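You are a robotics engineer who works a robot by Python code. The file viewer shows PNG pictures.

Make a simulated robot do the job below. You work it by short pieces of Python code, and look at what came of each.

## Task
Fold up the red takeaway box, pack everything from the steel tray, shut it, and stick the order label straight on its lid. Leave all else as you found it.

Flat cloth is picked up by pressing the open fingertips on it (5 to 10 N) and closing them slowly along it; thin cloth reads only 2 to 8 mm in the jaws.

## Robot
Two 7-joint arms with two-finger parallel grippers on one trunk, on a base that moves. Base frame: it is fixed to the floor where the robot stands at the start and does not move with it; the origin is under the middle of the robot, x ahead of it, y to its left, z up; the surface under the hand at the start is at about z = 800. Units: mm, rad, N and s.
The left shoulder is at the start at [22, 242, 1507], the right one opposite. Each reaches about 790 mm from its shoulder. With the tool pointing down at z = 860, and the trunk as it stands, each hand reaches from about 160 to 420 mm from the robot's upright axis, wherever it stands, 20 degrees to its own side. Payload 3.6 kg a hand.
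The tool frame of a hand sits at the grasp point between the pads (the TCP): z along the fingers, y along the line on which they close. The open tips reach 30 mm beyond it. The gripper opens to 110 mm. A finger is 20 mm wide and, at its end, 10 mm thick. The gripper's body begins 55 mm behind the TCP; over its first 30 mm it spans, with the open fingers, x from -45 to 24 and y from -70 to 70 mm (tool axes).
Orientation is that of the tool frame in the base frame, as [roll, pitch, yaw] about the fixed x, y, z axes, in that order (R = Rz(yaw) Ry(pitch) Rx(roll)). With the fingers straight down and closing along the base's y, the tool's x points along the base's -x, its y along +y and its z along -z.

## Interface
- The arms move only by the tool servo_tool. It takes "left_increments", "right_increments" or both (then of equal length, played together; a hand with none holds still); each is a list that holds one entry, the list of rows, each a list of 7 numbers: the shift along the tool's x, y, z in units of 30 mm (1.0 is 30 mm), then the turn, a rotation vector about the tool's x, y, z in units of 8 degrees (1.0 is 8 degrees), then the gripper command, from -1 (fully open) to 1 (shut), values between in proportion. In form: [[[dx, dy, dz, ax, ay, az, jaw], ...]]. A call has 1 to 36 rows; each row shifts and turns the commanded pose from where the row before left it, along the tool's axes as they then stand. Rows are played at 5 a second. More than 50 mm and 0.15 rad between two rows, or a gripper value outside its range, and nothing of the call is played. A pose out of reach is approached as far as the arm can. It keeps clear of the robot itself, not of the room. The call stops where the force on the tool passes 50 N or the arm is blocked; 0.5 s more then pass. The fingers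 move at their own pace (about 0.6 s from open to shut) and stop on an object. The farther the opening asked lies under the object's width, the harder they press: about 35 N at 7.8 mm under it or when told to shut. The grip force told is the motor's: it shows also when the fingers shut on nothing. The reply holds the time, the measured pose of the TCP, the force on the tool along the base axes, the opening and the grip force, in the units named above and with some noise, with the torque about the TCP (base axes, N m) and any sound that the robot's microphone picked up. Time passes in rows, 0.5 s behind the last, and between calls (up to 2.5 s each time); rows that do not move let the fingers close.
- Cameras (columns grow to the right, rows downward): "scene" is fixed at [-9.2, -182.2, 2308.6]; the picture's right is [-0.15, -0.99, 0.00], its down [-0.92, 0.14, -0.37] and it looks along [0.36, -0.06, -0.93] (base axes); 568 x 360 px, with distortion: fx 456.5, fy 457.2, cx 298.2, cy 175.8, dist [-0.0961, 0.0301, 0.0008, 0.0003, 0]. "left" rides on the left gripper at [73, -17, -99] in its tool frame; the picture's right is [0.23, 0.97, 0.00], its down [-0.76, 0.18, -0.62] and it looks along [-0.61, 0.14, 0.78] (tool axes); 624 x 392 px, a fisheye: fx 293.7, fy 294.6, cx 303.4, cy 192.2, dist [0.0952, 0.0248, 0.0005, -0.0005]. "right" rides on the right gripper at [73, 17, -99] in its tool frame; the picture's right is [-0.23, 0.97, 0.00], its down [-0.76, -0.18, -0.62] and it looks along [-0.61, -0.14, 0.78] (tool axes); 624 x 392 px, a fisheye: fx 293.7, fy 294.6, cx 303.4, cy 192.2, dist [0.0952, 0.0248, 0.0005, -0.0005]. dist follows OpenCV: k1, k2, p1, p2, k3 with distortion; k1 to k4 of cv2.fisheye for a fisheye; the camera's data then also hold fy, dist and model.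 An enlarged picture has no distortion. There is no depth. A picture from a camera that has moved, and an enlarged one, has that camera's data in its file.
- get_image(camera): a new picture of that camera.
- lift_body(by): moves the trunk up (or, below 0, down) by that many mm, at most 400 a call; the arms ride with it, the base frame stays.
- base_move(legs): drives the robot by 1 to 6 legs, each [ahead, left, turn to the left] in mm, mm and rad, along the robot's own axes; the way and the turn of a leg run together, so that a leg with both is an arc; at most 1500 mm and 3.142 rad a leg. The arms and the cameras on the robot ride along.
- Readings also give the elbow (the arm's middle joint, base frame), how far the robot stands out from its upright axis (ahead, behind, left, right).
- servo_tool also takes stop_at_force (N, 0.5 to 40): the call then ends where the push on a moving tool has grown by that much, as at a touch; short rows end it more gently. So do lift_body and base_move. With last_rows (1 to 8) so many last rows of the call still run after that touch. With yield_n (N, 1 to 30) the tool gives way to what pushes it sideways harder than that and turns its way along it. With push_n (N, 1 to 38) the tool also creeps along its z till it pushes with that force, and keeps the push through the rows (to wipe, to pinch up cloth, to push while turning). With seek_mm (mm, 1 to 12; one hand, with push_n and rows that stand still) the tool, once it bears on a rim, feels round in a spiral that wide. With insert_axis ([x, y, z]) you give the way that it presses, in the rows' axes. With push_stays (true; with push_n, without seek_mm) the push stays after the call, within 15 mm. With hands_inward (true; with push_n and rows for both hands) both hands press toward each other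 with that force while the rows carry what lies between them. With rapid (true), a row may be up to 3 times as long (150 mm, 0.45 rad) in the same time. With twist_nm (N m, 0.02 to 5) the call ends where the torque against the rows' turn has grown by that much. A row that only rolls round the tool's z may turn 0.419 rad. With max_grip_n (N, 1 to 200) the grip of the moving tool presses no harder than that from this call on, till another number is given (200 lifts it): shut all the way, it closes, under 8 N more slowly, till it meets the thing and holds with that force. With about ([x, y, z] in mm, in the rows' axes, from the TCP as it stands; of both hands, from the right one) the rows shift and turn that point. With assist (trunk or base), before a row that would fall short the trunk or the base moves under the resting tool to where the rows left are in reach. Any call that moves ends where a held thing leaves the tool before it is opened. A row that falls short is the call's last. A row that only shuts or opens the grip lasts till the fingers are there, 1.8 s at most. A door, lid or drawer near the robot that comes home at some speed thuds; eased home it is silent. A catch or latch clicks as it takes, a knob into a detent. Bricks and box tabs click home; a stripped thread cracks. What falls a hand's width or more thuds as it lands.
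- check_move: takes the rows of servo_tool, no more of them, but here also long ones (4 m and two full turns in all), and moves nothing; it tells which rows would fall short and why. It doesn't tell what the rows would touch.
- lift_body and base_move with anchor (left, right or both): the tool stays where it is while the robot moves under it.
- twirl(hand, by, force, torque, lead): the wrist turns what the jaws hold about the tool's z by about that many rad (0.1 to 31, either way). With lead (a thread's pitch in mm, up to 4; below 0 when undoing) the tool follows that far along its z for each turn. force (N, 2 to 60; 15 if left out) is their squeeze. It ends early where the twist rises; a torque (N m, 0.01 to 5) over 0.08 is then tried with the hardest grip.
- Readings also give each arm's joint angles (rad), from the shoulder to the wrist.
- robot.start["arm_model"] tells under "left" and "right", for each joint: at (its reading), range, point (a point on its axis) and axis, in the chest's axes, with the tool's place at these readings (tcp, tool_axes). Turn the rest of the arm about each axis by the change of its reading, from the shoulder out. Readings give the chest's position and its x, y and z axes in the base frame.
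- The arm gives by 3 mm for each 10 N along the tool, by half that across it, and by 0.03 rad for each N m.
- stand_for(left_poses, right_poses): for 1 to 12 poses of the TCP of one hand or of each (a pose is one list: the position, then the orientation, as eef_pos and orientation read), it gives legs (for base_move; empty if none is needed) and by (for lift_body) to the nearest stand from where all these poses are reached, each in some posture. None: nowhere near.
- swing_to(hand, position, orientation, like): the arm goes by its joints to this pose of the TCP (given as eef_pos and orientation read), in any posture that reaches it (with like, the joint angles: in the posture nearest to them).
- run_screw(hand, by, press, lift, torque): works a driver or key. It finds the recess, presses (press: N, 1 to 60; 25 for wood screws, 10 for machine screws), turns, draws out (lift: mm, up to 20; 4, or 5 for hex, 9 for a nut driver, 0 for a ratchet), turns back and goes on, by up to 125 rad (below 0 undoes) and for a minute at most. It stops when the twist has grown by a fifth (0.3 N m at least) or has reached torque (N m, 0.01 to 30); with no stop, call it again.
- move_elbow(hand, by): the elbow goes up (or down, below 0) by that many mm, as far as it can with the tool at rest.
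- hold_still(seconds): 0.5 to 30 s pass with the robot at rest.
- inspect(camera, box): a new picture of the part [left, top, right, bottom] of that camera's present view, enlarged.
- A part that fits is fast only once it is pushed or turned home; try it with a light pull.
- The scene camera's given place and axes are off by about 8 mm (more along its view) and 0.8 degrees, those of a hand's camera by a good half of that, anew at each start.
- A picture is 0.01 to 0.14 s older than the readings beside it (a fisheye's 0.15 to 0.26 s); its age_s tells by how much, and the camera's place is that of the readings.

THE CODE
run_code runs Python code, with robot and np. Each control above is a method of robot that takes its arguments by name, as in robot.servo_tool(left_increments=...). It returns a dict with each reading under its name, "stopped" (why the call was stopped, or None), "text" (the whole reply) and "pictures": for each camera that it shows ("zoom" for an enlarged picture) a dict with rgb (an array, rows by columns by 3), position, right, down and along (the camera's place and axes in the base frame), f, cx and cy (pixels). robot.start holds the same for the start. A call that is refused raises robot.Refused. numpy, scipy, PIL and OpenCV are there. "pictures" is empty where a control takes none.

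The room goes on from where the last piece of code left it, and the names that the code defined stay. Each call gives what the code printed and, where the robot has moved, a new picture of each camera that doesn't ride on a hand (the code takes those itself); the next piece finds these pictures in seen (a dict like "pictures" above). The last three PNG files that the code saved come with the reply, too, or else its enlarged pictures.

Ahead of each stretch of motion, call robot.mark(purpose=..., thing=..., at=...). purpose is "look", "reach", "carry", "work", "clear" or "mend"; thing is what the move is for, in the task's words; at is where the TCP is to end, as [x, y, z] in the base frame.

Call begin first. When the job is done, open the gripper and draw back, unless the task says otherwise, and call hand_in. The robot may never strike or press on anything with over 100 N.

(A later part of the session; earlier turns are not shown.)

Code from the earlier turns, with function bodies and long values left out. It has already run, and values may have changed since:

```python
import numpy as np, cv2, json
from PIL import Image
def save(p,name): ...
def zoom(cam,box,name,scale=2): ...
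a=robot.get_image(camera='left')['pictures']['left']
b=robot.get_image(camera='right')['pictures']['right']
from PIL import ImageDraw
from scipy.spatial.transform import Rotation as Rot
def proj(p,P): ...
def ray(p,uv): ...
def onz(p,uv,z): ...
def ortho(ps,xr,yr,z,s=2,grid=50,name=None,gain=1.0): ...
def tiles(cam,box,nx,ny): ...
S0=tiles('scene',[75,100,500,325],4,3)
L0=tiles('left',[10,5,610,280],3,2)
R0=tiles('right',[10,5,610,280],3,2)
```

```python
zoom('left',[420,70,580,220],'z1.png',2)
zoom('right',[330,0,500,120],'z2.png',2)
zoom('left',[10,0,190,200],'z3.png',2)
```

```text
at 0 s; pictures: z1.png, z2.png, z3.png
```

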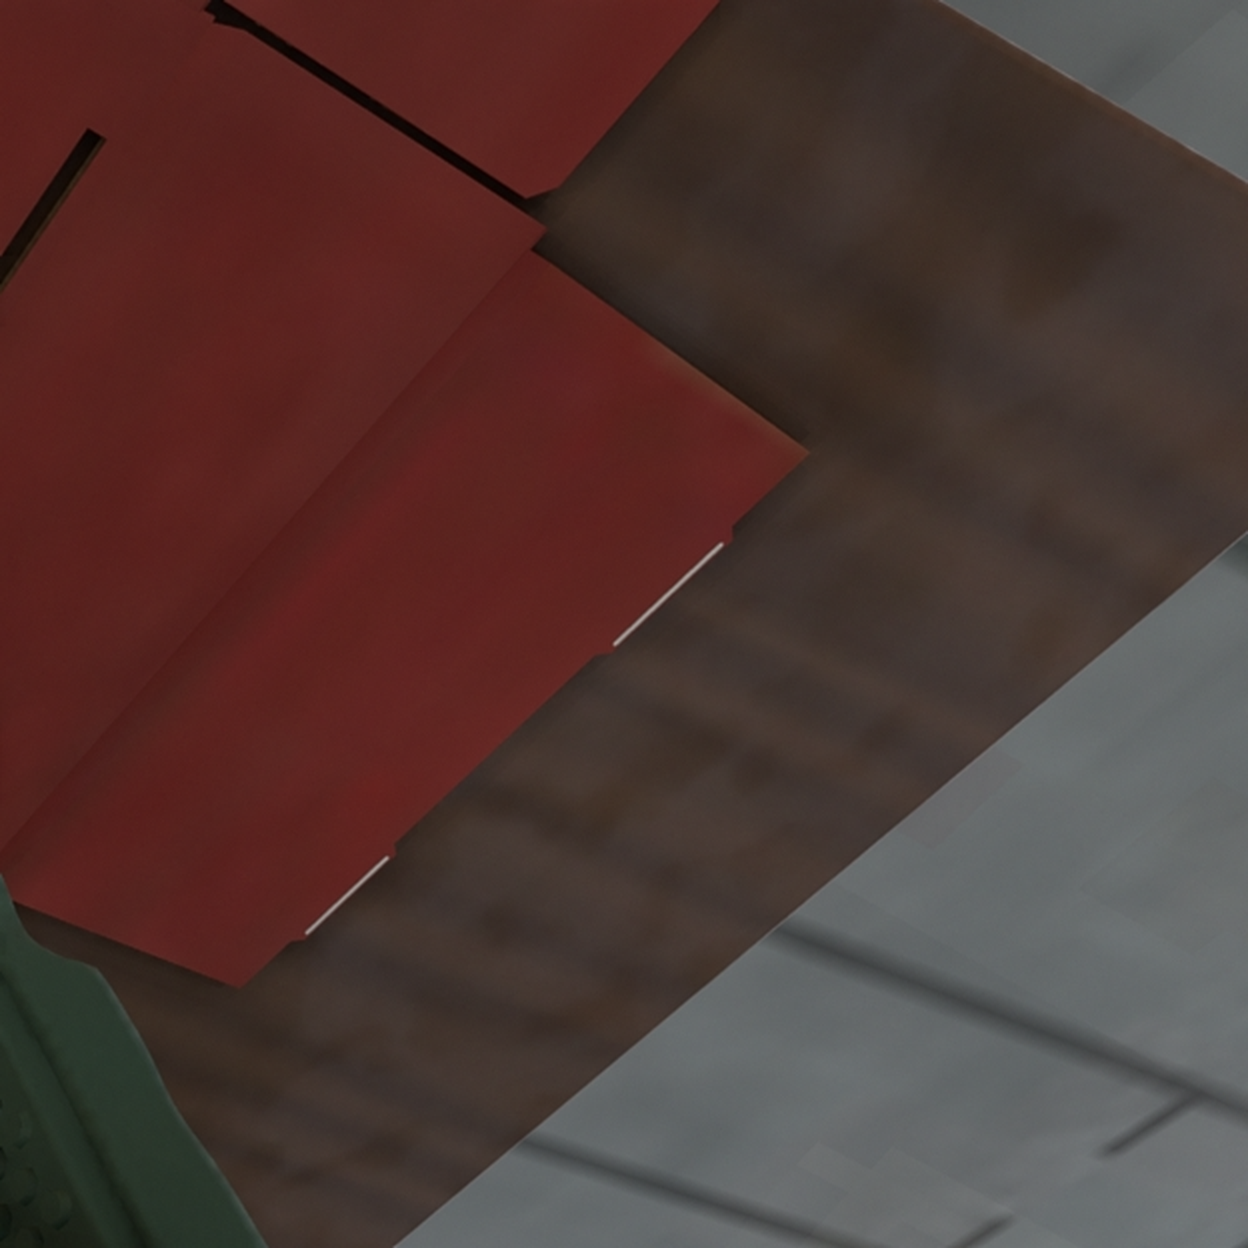

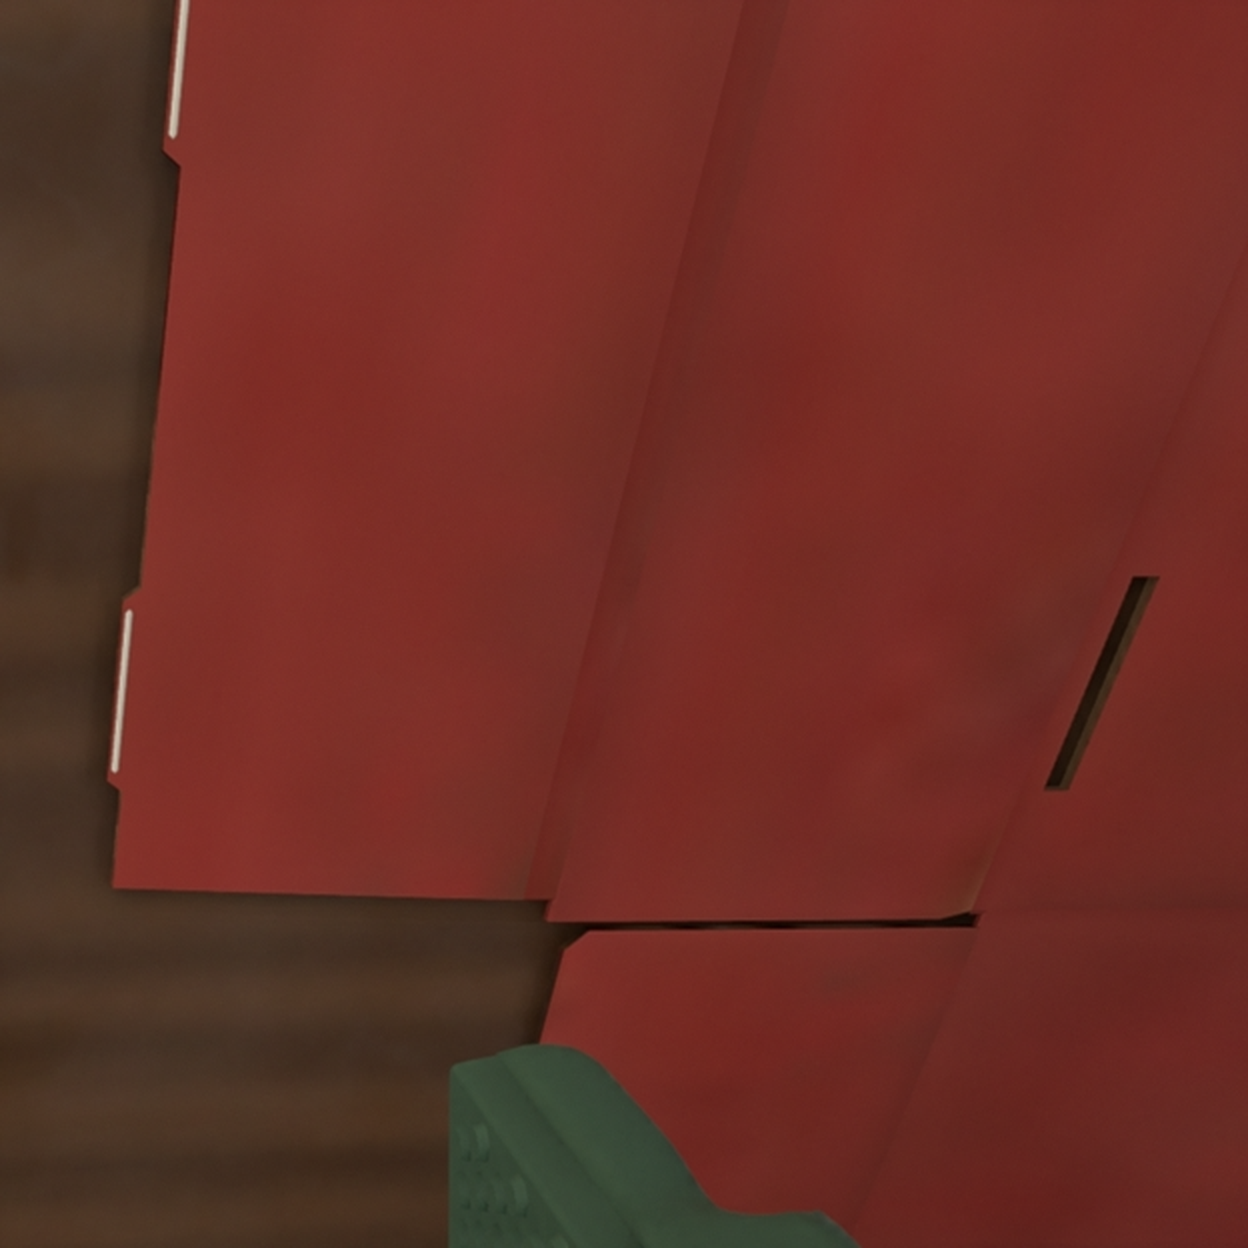

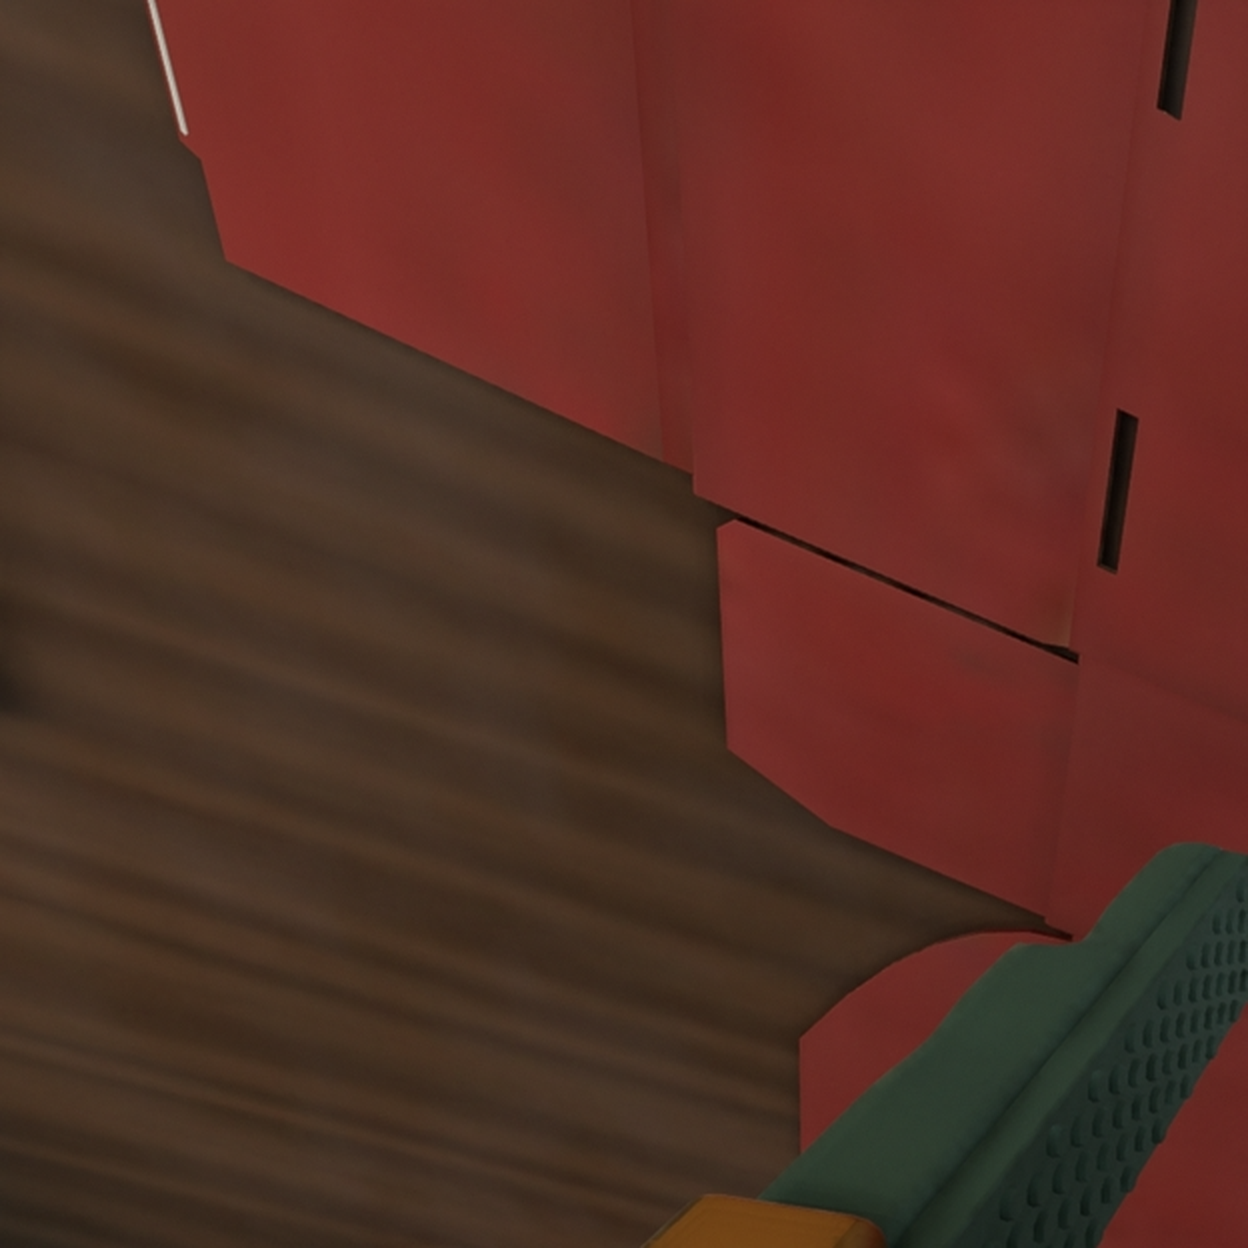

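```python
def frame(cx,cy,deg,z=800):
    T=np.eye(4); T[:3,:3]=Rot.from_euler('z',deg,degrees=True).as_matrix(); T[:3,3]=[cx,cy,z]; return T
def camin(p,T):
    q=dict(p); R=T[:3,:3]
    q['position']=R.T@(p['position']-T[:3,3])
    for k in('right','down','along'): q[k]=R.T@p[k]
    return q
B0=frame(394,48,-11.9)
ortho([camin(p,B0) for p in L0],(-180,260),(0,320),0,s=3.5,grid=20,name='o1.png',gain=1.5)
ortho([camin(p,B0) for p in L0],(-180,260),(-320,0),0,s=3.5,grid=20,name='o2.png',gain=1.5)
ortho([camin(p,B0) for p in R0],(-120,340),(-330,200),0,s=3,grid=20,name='o3.png',gain=1.5)
```

```text
at 0 s; pictures: o1.png, o2.png, o3.png
```

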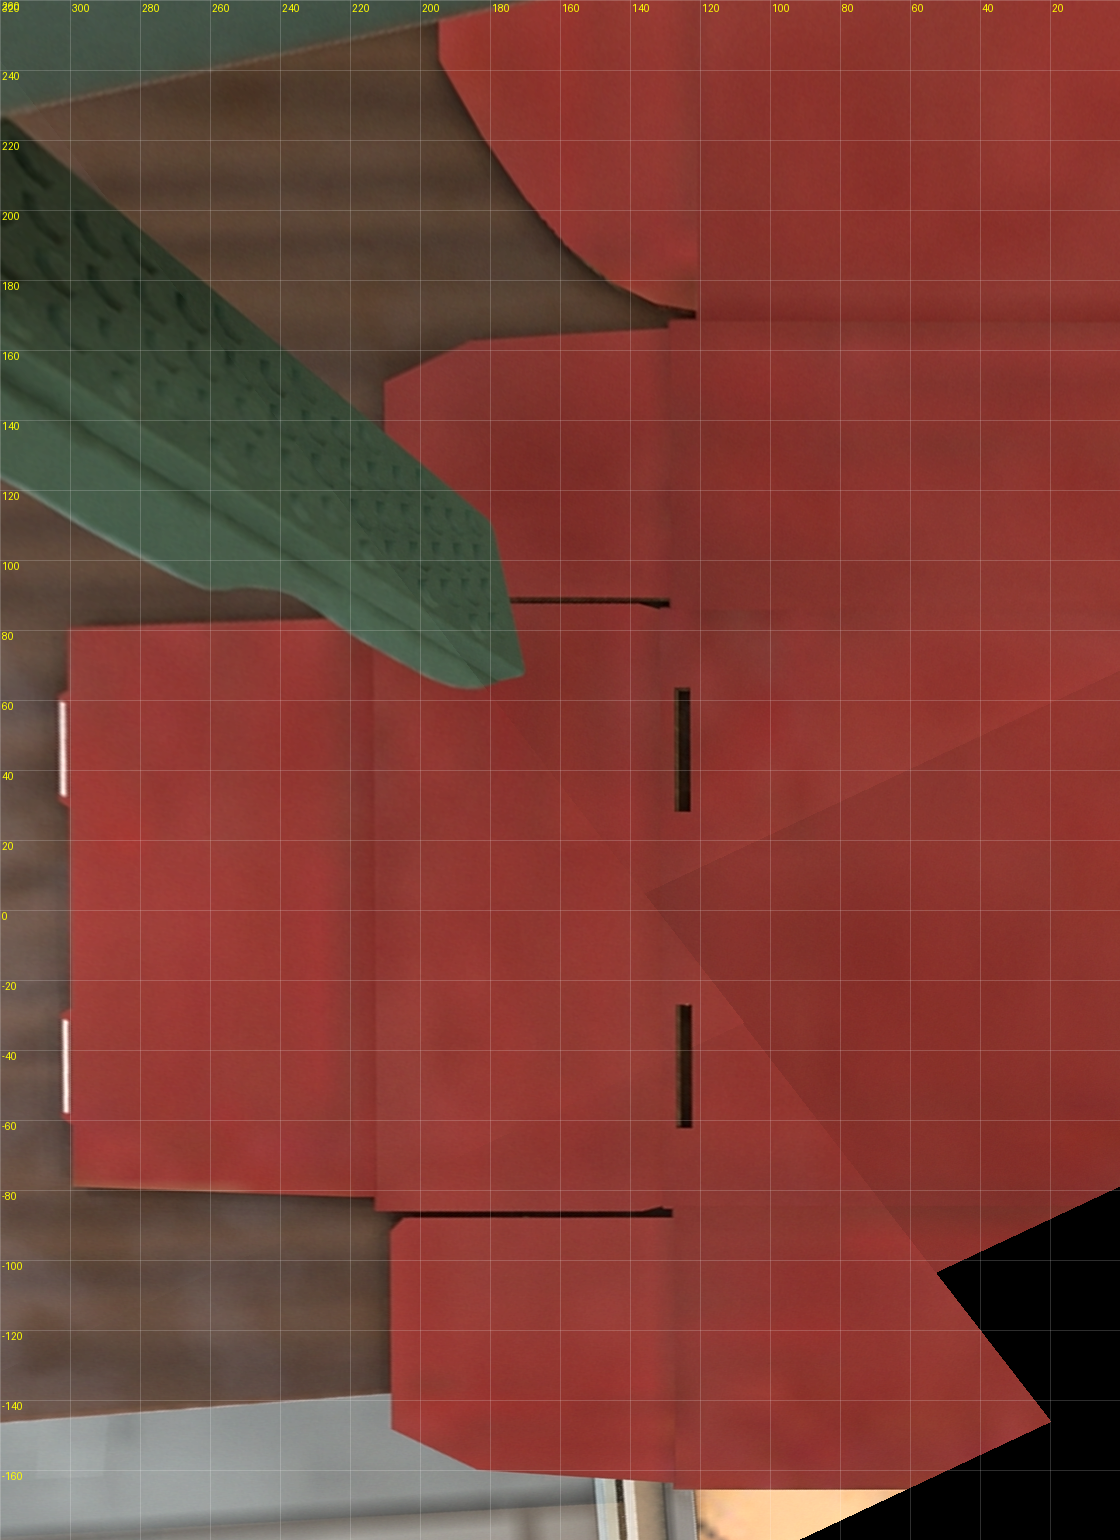

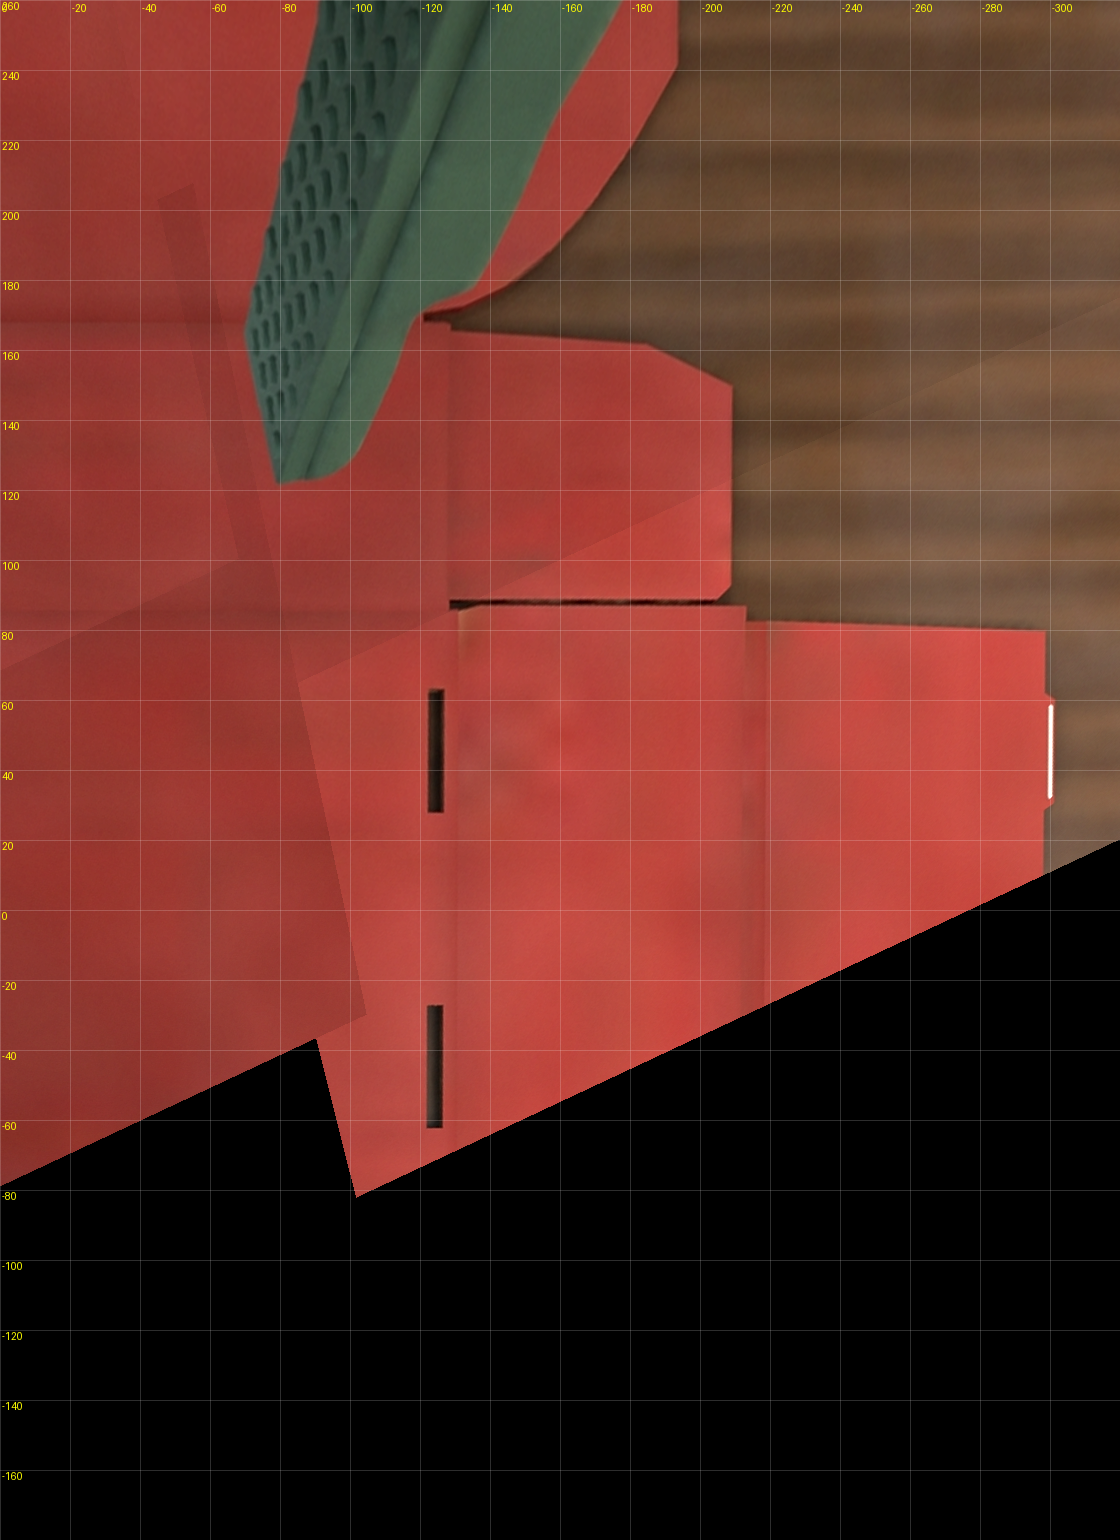

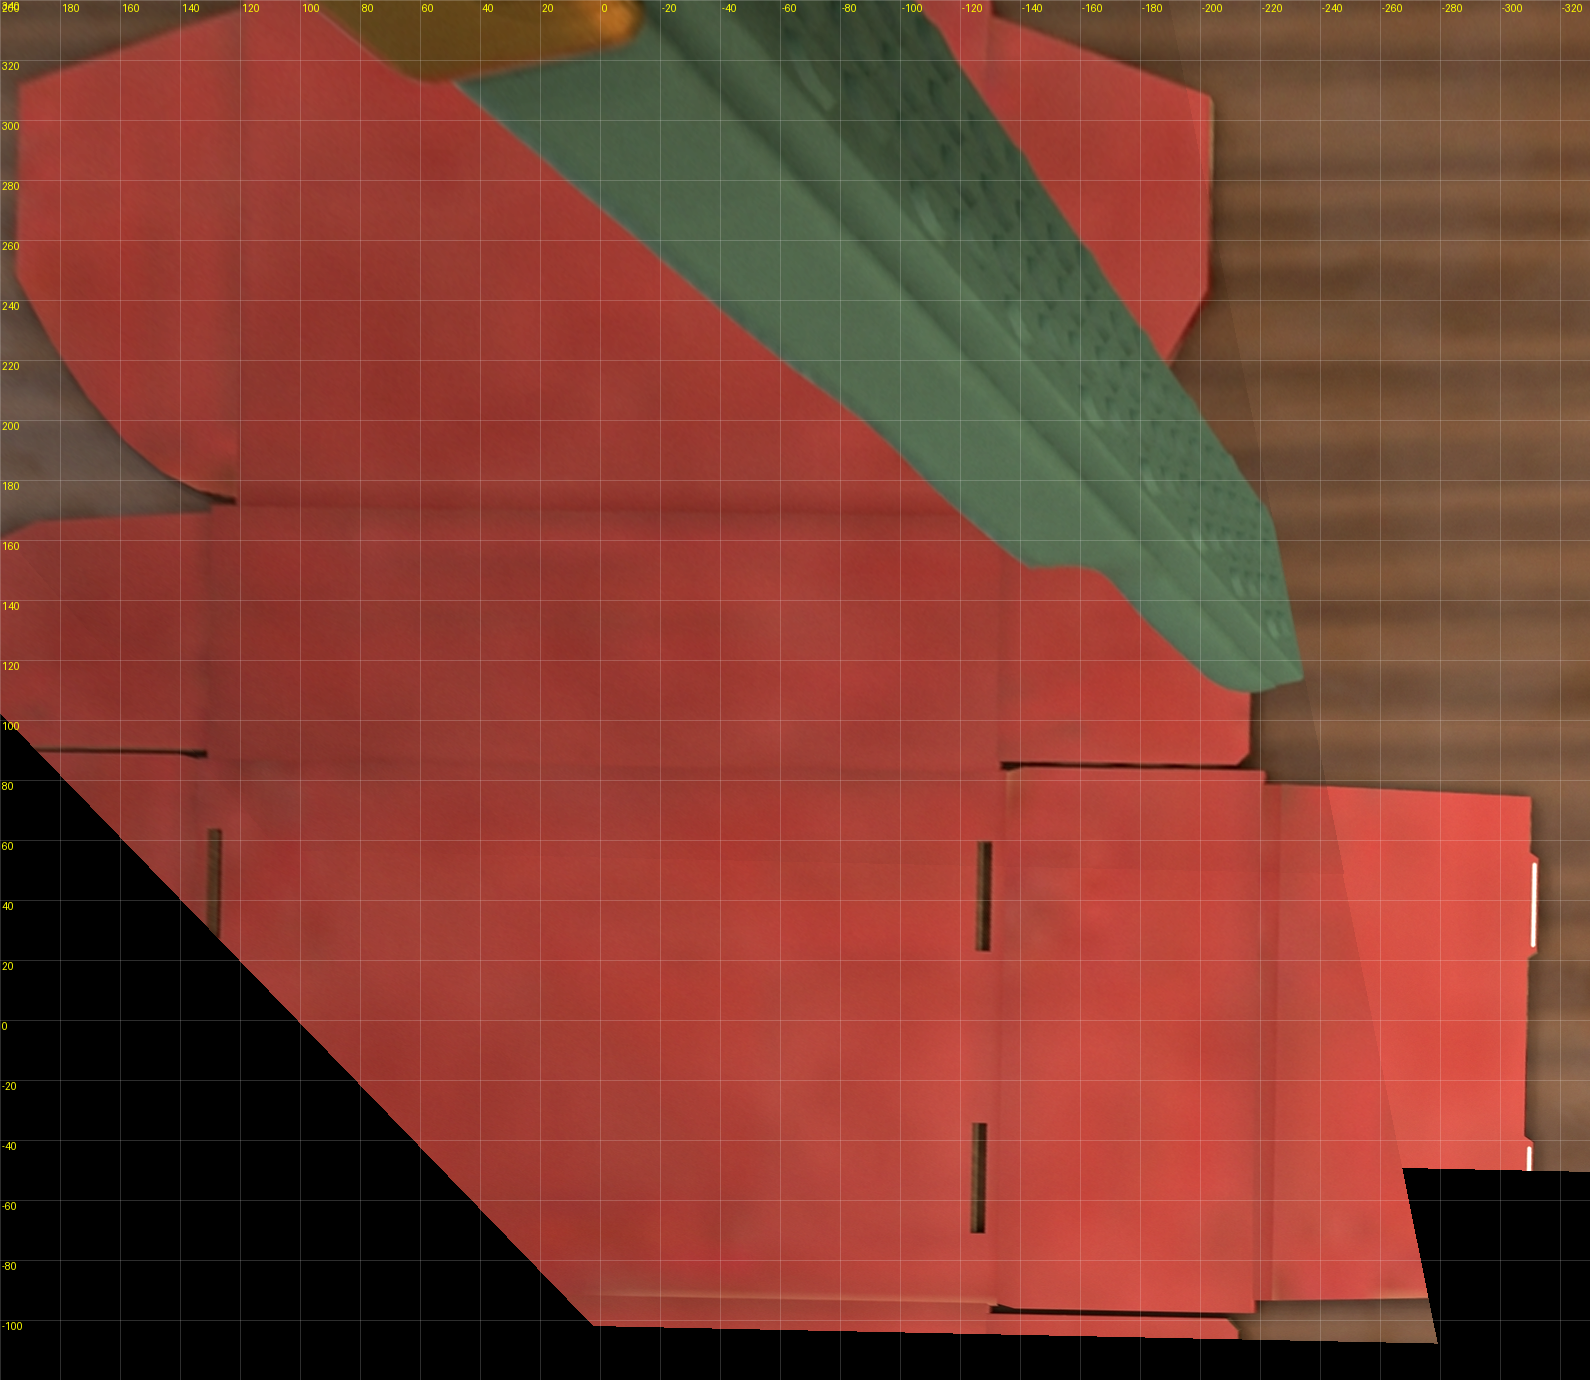

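```python
BS=frame(349,71,-11.9)
ortho([camin(p,BS) for p in S0],(-190,440),(-330,330),0,s=2.4,grid=20,name='o1.png',gain=1.5)
zoom('right',[380,200,610,330],'z2.png',1.5)
zoom('left',[0,200,100,300],'z3.png',1.5)
```

```text
at 0 s; pictures: o1.png, z2.png, z3.png
```

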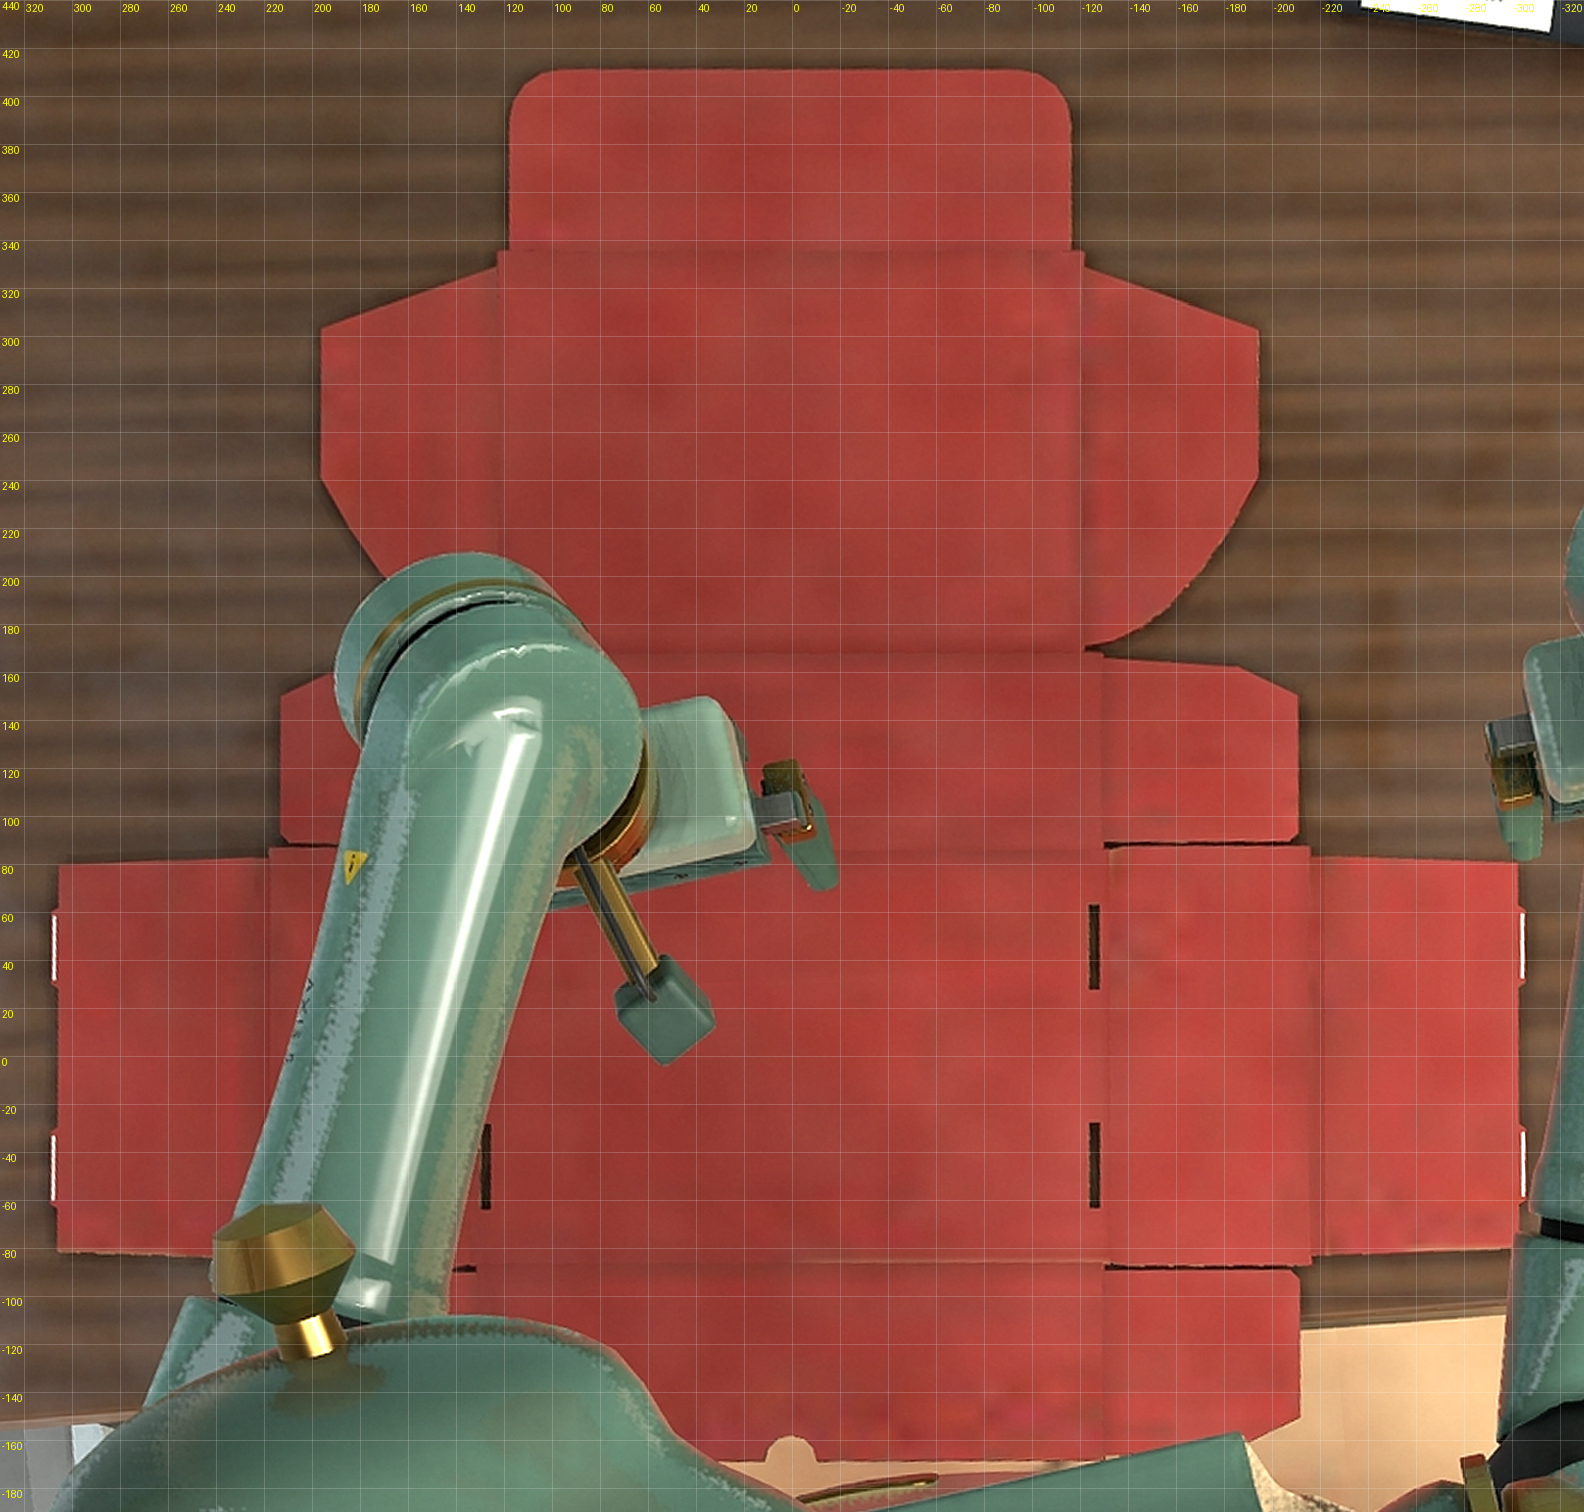

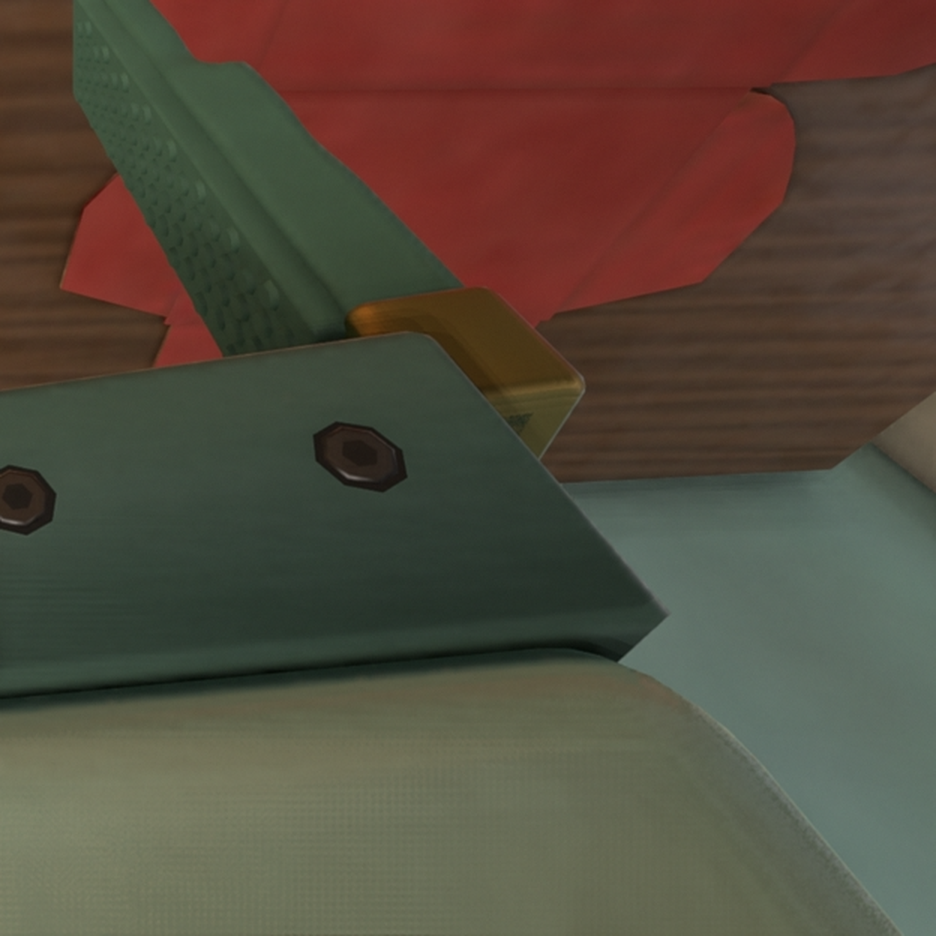

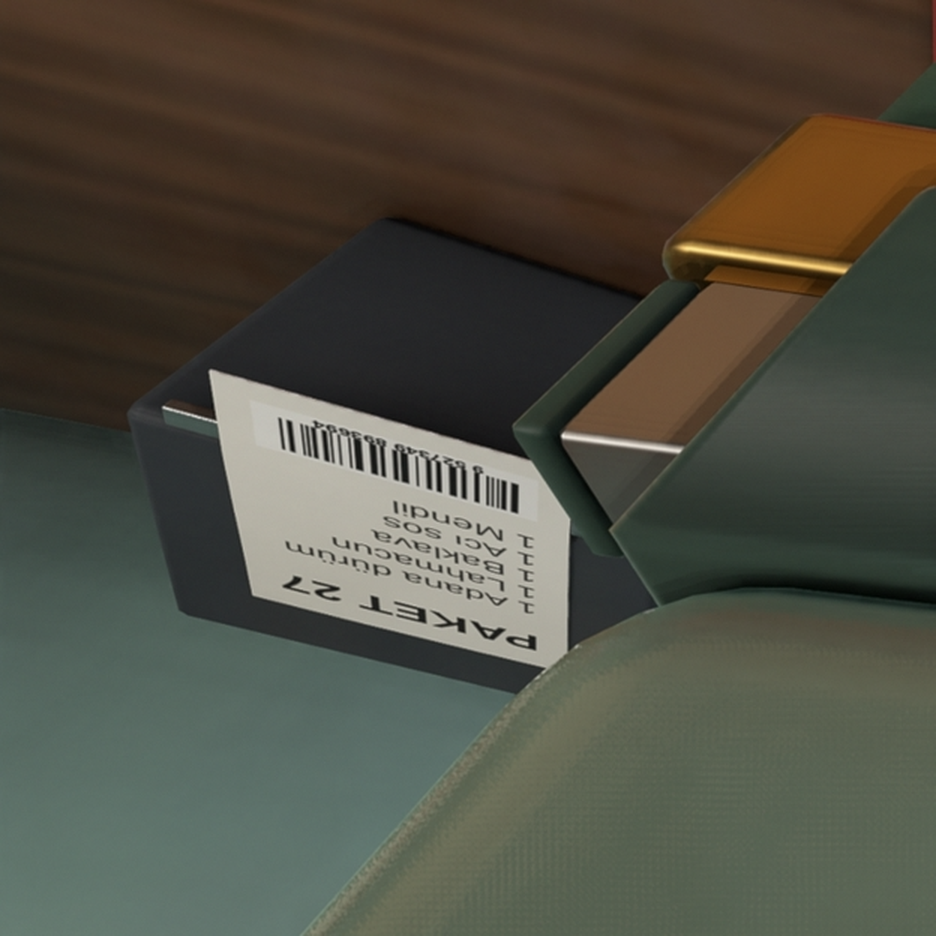

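```python
from scipy.optimize import least_squares
def o2w(T,s,xt,yl,c,r): return (T@np.array([xt-r/s,yl-c/s,0,1]))[:3]
obs=[] # cam,name,side,dir
camp={'left':L0[0]['position'],'right':R0[0]['position'],'scene':S0[0]['position']}
def add(cam,T,s,xt,yl,lst):
    for n,side,c,r in lst:
        d=o2w(T,s,xt,yl,c,r)-camp[cam]; obs.append((cam,n,side,d/np.linalg.norm(d)))
add('left',B0,3.5,260,320,[('s1',1,682.5,688),('s2',1,683,811),('s3',1,684,1004.5),('s4',1,684.5,1128),('ib',1,68,629),('if',1,73,1186),('of',1,375,1211),('ef1',1,391,1429),('ef2',1,477,1469),('eb1',1,384,382),('eb2',1,470,341),('fw',1,674,1489),('d1',1,439,60),('tipA',1,524,675),('tipB',1,492,525)])
add('left',B0,3.5,260,0,[('s1',-1,436,689),('s2',-1,435.5,812.5),('s3',-1,435,1005),('s4',-1,435,1128),('ib',-1,1046,632),('ob',-1,746,606),('eb1',-1,733,386),('eb2',-1,647,344),('d1',-1,678,64),('tipA',-1,277,484),('tipB',-1,245,335)])
add('right',B0,3,340,200,[('s1',-1,985,842),('s2',-1,982.5,950.5),('s3',-1,979.5,1123),('s4',-1,977.5,1233),('s1',1,215,829),('ib',-1,1531,797),('ob',-1,1266,771),('of',-1,1255,1313),('d2',-1,1213,96),('d1',-1,1208,289),('d2',1,20,86),('d1',1,16,275),('eb2',1,40,521),('tipA',1,1303,680),('tipB',1,1272,520)])
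add('right',frame(0,0,0),1.6,700,200,[('tipA',-1,1155,393),('tipB',-1,1155,303)])
add('scene',BS,2.4,440,330,[('s1',-1,1094,905),('s2',-1,1094,989),('s3',-1,1094.5,1123),('s4',-1,1094.5,1207.5),('s3',1,486,1124),('s4',1,486,1209),('ib',1,59,865),('if',1,57,1252),('ib',-1,1518,863),('ob',-1,1310,846),('of',-1,1311,1265),('ob',1,269,847),('eb1',-1,1298,696),('eb2',-1,1239,667),('eb1',1,280,697),('ef1',-1,1300,1417),('d2',1,321,329),('d2',-1,1259,330),('d1',1,321,479),('d1',-1,1259,477),('lf',1,497,251),('lf',-1,1085,252)])
init={'s1':(63,125),'s2':(28,125),'ib':(80,300),'ob':(87,213),'eb1':(150,210),'eb2':(162,185),'fw':(-166,128),'d1':(242,195),'d2':(303,195),'lf':(335,122)}
mirror={'s4':'s1','s3':'s2','if':'ib','of':'ob','ef1':'eb1','ef2':'eb2'}
names=list(init)
def poseT(r,h):
    T=np.eye(4); T[:3,:3]=Rot.from_euler('xyz',r[h+'_orientation']).as_matrix(); T[:3,3]=r[h+'_eef_pos']; return T
T0={h:poseT(robot.start,h) for h in('left','right')}
def unpack(x):
    c={k:(x[i*6:i*6+3],x[i*6+3:i*6+6]) for i,k in enumerate(['left','right','scene'])}
    return c,x[18:22],x[22:24],{n:x[24+2*i:26+2*i] for i,n in enumerate(names)}
def res(x):
    c,b,tip,pts=unpack(x); T=frame(b[0],b[1],b[2],b[3]); out=[]
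    for cam,n,side,d in obs:
        if n.startswith('tip'):
            P=(T0[cam]@np.array([tip[0]*(1 if n=='tipA' else -1),55*side,tip[1],1]))[:3]; sg=0.004
        else:
            uv=pts[n] if n in pts else pts[mirror[n]]*[-1,1]
            P=(T@np.array([uv[0],uv[1]*side,0,1]))[:3]; sg=0.0003 if cam=='scene' else 0.001
        e=P-camp[cam]-c[cam][0]; e/=np.linalg.norm(e)
        out+=list((e-Rot.from_rotvec(c[cam][1]).apply(d))/sg)
    for k,(sp,sr) in {'left':(3,.006),'right':(3,.006),'scene':(12,.014)}.items():
        out+=list(c[k][0]/sp)+list(c[k][1]/sr)
    out+=[(tip[0]-10)/1,(tip[1]-30)/1.5,(b[3]-803)/8]
    return np.array(out)
x0=np.r_[np.zeros(18),394,48,-11.9,803,10,30,np.ravel([init[n] for n in names])]
sol=least_squares(res,x0,x_scale='jac'); c,b,tip,pts=unpack(sol.x)
np.set_printoptions(precision=2,suppress=True,linewidth=160)
sd=np.sqrt(np.diag(np.linalg.inv(sol.jac.T@sol.jac)))
print('rms',np.sqrt(np.mean(sol.fun**2)))
for k in c: print(k,c[k][0],np.degrees(c[k][1]))
print(b,sd[18:22],tip); print(pts)
print([(o[0],o[1],o[2],round(float(np.linalg.norm(sol.fun[3*i:3*i+3])),1)) for i,o in enumerate(obs) if np.linalg.norm(sol.fun[3*i:3*i+3])>1.2])
```

```text
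rms 0.4790298103338076
left [-4.62  3.8   6.73] [-0.04  0.54 -0.43]
right [ 1.79  2.92 -9.11] [ 0.41 -0.11  0.58]
scene [0.72 5.72 7.04] [-0.9  -1.23 -0.71]
[388.29  51.2  -12.36 798.76] [0.59 0.46 0.11 1.48] [ 9.54 29.36]
{'s1': array([ 64.09, 127.46]), 's2': array([ 28.21, 127.44]), 'ib': array([ 81.3 , 306.13]), 'ob': array([ 88.64, 218.54]), 'eb1': array([152.5 , 213.81]), 'eb2': array([164.56, 188.72]), 'fw': array([-170.27,  130.95]), 'd1': array([245.49, 197.36]), 'd2': array([308.59, 197.64]), 'lf': array([341.85, 123.92])}
[('right', 'ob', -1, 1.4)]
at 0 s; pictures: none, as the robot has not moved
```

```python
CAL={}
for h in('left','right'):
    Rt=T0[h][:3,:3]; CAL[h]=(Rt.T@c[h][0], Rot.from_rotvec(Rt.T@c[h][1]).as_matrix())
CAL['scene']=(c['scene'][0],Rot.from_rotvec(c['scene'][1]).as_matrix())
ST=dict(robot.start)
def fix(p,cam,r=None):
    q=dict(p)
    if cam=='scene': dp,dR=CAL[cam]
    else:
        Rt=poseT(r or ST,cam)[:3,:3]; dp=Rt@CAL[cam][0]; dR=Rt@CAL[cam][1]@Rt.T
    q['position']=p['position']+dp
    for k in('right','down','along'): q[k]=dR@p[k]
    return q
def nrm(a): a=np.array(a,float); return a/np.linalg.norm(a)
def ori(z,x=None,y=None):
    z=nrm(z)
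    if x is not None: x=np.array(x,float); x=nrm(x-z*(x@z)); y=np.cross(z,x)
    else: y=np.array(y,float); y=nrm(y-z*(y@z)); x=np.cross(y,z)
    return np.stack([x,y,z],1)
def mk(R,p,at=(0,0,0)):
    T=np.eye(4); T[:3,:3]=R; T[:3,3]=np.array(p,float)-R@np.array(at,float); return T
def plist(T): return [float(v) for v in T[:3,3]]+[float(v) for v in Rot.from_matrix(T[:3,:3]).as_euler('xyz')]
B=frame(388.3,51.2,-12.36,796)
sd_,cd_=lambda a:np.sin(np.radians(a)),lambda a:np.cos(np.radians(a))
TIP=(0,0,30)
hold=B@mk(ori([sd_(30),0,-cd_(30)],x=[-1,0,0]),[10,30,3],TIP)
p1=B@mk(ori([0,sd_(8),-cd_(8)],x=[-1,0,0]),[270,-198,1],(0,-55,30))
p2=B@mk(ori([0,1,0],x=[0,0,-1]),[20,-170,180])
p3=B@mk(ori([1,1,-1.4],x=[0,0,1]),[-150,-100,-30],TIP)
for L,R_ in (([hold],[p1]),([hold],[p1,p2]),([hold],[p1,p2,p3]),([hold],[p3])):
    try: print(robot.stand_for(left_poses=[plist(t) for t in L],right_poses=[plist(t) for t in R_])['text'])
    except Exception as e: print('ERR',e)
print(plist(p1))
```

```text
legs: [[75.0, 0.0, 0.0], [0.0, 0.0, 0.262]]
by: -300.0
solution.py:74: UserWarning: Gimbal lock detected. Setting third angle to zero since it is not possible to uniquely determine all angles.
legs: [[75.0, 0.0, 0.0], [0.0, 0.0, 0.262]]
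by: -300.0
legs: [[75.0, 150.0, 0.0], [0.0, 0.0, 0.262]]
by: -200.0
legs: []
by: -200.0
[620.4239993773273, -150.8812354725821, 834.3625626150507, 3.0019663134302466, 0.0, 2.925869958043294]
at 0 s; pictures: scene
```

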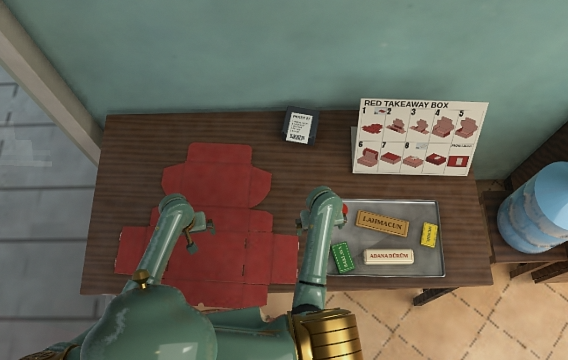

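```python
import warnings; warnings.filterwarnings('ignore')
AM=robot.start['arm_model']
def rotm(ax,a):
    K=np.array([[0,-ax[2],ax[1]],[ax[2],0,-ax[0]],[-ax[1],ax[0],0]]); return np.eye(3)+np.sin(a)*K+(1-np.cos(a))*K@K
AX={h:[nrm(a) for a in AM[h]['axis']] for h in AM}; PT={h:np.array(AM[h]['point']) for h in AM}
def fk(h,q,C=None):
    m=AM[h]; R=np.eye(3); t=np.zeros(3); pts=[]; axs=[]
    for i in range(7):
        pts.append(R@PT[h][i]+t); axs.append(R@AX[h][i])
        Ri=rotm(AX[h][i],q[i]-m['at'][i]); t=t+R@(PT[h][i]-Ri@PT[h][i]); R=R@Ri
    T=np.eye(4); T[:3,:3]=R@np.array(m['tool_axes']).T; T[:3,3]=R@np.array(m['tcp'])+t
    pts=np.array(pts); axs=np.array(axs)
    if C is not None: T=C@T; pts=pts@C[:3,:3].T+C[:3,3]; axs=axs@C[:3,:3].T
    return T,pts,axs
def chest(r=None):
    r=r or ST; C=np.eye(4); C[:3,:3]=Rot.from_matrix(np.array(r['chest axes']).T).as_matrix(); C[:3,3]=r['chest position']; return C
def ik(h,T,q0,C,n=80):
    q=np.array(q0,float); rg=np.array(AM[h]['range']); lo=rg[:,0]+.03; hi=rg[:,1]-.03
    for _ in range(n):
        F,p,a=fk(h,q,C)
        e=np.r_[T[:3,3]-F[:3,3],200*Rot.from_matrix(T[:3,:3]@F[:3,:3].T).as_rotvec()]
        if np.linalg.norm(e)<.3: break
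        J=np.vstack([np.cross(a,F[:3,3]-p).T,200*a.T])
        dq=J.T@np.linalg.solve(J@J.T+200*np.eye(6),e)
        bad=((q<=lo)&(dq<0))|((q>=hi)&(dq>0))
        if bad.any(): J[:,bad]=0; dq=J.T@np.linalg.solve(J@J.T+200*np.eye(6),e)
        dq*=min(1,.25/np.abs(dq).max()); q=np.clip(q+dq,lo,hi)
    return q,np.linalg.norm(e),p
for h in AM:
    F,p,a=fk(h,ST[h+'_joint angles'],chest()); print(F[:3,3],p[3],np.linalg.norm(p[3]-p[1]),np.linalg.norm(p[5]-p[3]))
for x in (520,560,600,640,680,720):
    T=mk(ori([0,0,-1],x=[-1,0,0]),[x,-200,830])
    print(x,robot.stand_for(right_poses=[plist(T)])['text'].replace('\n',' '))
for z in (700,600,500,400,300):
  for x in (500,600,700):
    T=mk(ori([0,0,-1],x=[-1,0,0]),[x,-240,z])
    print(x,z,robot.stand_for(right_poses=[plist(T)])['text'].replace('\n',' '))
def delta(A,Bm,jaw):
    D=np.linalg.inv(A)@Bm
    return [float(v) for v in D[:3,3]/30]+[float(v) for v in np.degrees(Rot.from_matrix(D[:3,:3]).as_rotvec())/8]+[float(jaw)]
print(robot.check_move(right_increments=[[delta(T0['right'],p1,-1)]]))
```

```text
[ 406.61   57.26 1010.94] [ 150.71  190.3  1225.11] 313.33268158266065 289.4676196880582
[ 353.46 -316.48 1043.19] [  81.42 -224.03 1198.98] 313.39117646641677 289.44578056125795
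520 legs: [] by: -400.0
560 legs: [] by: -400.0
600 legs: [] by: -500.0
640 legs: [] by: -600.0
680 legs: [[0.0, 0.0, 0.524]] by: -400.0
720 legs: [[75.0, 75.0, 0.0], [0.0, 0.0, 0.524]] by: -400.0
500 700 legs: [] by: -400.0
600 700 legs: [] by: -500.0
700 700 legs: [] by: -600.0
500 600 legs: [] by: -500.0
600 600 legs: [] by: -600.0
700 600 legs: [] by: -600.0
500 500 legs: [] by: -500.0
600 500 legs: [] by: -600.0
700 500 legs: [] by: -600.0
500 400 legs: [] by: -600.0
600 400 legs: [] by: -600.0
700 400 legs: [[-75.0, -225.0, 0.0], [0.0, 0.0, 1.047]] by: -600.0
500 300 legs: [] by: -600.0
600 300 legs: [[-75.0, -225.0, 0.0], [0.0, 0.0, 1.047]] by: -600.0
700 300 legs: None by: None
{'stopped': None, 'text': 'right hand would fall short: row 1 (row 1: the arm is stretched; short by 183.0 mm and 0.14 rad; the last pose is in reach with the trunk moved by -350.0 mm; with assist the robot looks for a place from which the rows are in reach)', 'right hand would fall short': 'row 1 (row 1: the arm is stretched; short by 183.0 mm and 0.14 rad; the last pose is in reach with the trunk moved by -350.0 mm; with assist the robot looks for a place from which the rows are in reach)', 'pictures': {}}
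at 0 s; pictures: scene
```

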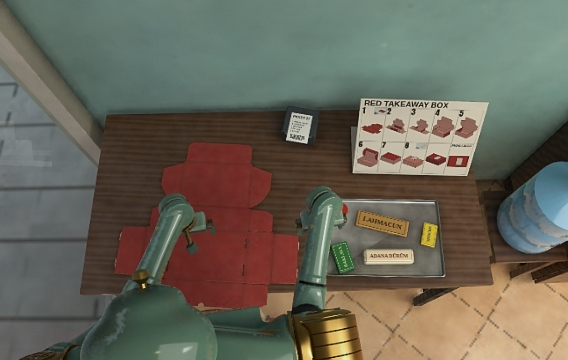

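```python
CMD={h:poseT(ST,h) for h in('left','right')}; JAW={'left':-1.,'right':-1.}
def upd(r,show=True):
    global ST
    ST={**ST,**{k:v for k,v in r.items() if k not in('pictures',)}}
    if show: rep(r)
    return r
def rep(r):
    Bi=np.linalg.inv(B)
    print('t',r.get('time'),'stopped:',r.get('stopped'))
    for h in('left','right'):
        if h+'_eef_pos' not in r: continue
        T=Bi@poseT(r,h); Cm=Bi@CMD[h]
        print(' ',h,'tcp',T[:3,3].round(1),'tip',(T@[0,0,30,1])[:3].round(1),'err',(T[:3,3]-Cm[:3,3]).round(1),np.degrees(Rot.from_matrix(T[:3,:3]@Cm[:3,:3].T).as_rotvec()).round(1),'F',(Bi[:3,:3]@r[h+'_ft_force']).round(1),'M',(Bi[:3,:3]@r[h+'_wrist_torque']).round(2),'w',r[h+'_grip_width'],r[h+'_finger_force'],'elb',r[h+'_elbow'])
    known=('eef_pos','orientation','ft_force','wrist_torque','grip_width','finger_force','joint angles','elbow','time','trunk travel','robot x','stands out','chest','pictures','text','stopped')
    for k,v in r.items():
        if not any(s in k for s in known) or 'mean' in k: print('  *',k,':',v)
robot.mark(purpose='reach',thing='red takeaway box',at=[408,58,881])
r=robot.lift_body(by=-130); print(r['text'])
upd(r,False); CMD={h:poseT(ST,h) for h in CMD}
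```

```text
time: 2.1
left_eef_pos: [406.7, 57.6, 881.8]
left_orientation: [3.14, 0.0, 3.141]
left_ft_force: [-0.6, 0.0, -0.1]
left_wrist_torque: [0.03, -0.02, 0.02]
left_grip_width: 109.9
left_finger_force: 0.2
left_joint angles: [0.346, -0.119, -0.473, 1.274, 0.682, -1.962, 1.127]
left_elbow: [150.9, 191.8, 1090.9]
right_eef_pos: [353.8, -316.3, 913.0]
right_orientation: [-3.141, 0.0, -3.141]
right_ft_force: [0.4, 0.3, 0.2]
right_wrist_torque: [-0.02, -0.05, -0.02]
right_grip_width: 109.9
right_finger_force: 0.1
right_joint angles: [0.106, -0.087, 0.319, 1.756, 2.218, 2.26, 1.988]
right_elbow: [81.6, -222.4, 1068.3]
trunk travel left (down, up): [-490.0, 273.0]
robot x, y, heading: [2.4, 2.8, 0.004]
stands out: [464.0, 270.0, 301.0, 386.0]
chest position: [11.5, 1.3, 1376.0]
chest axes: [[0.9995, 0.0, -0.031], [0.0, 1.0, 0.0], [0.031, 0.0, 0.9995]]
at 2 s; pictures: scene
```

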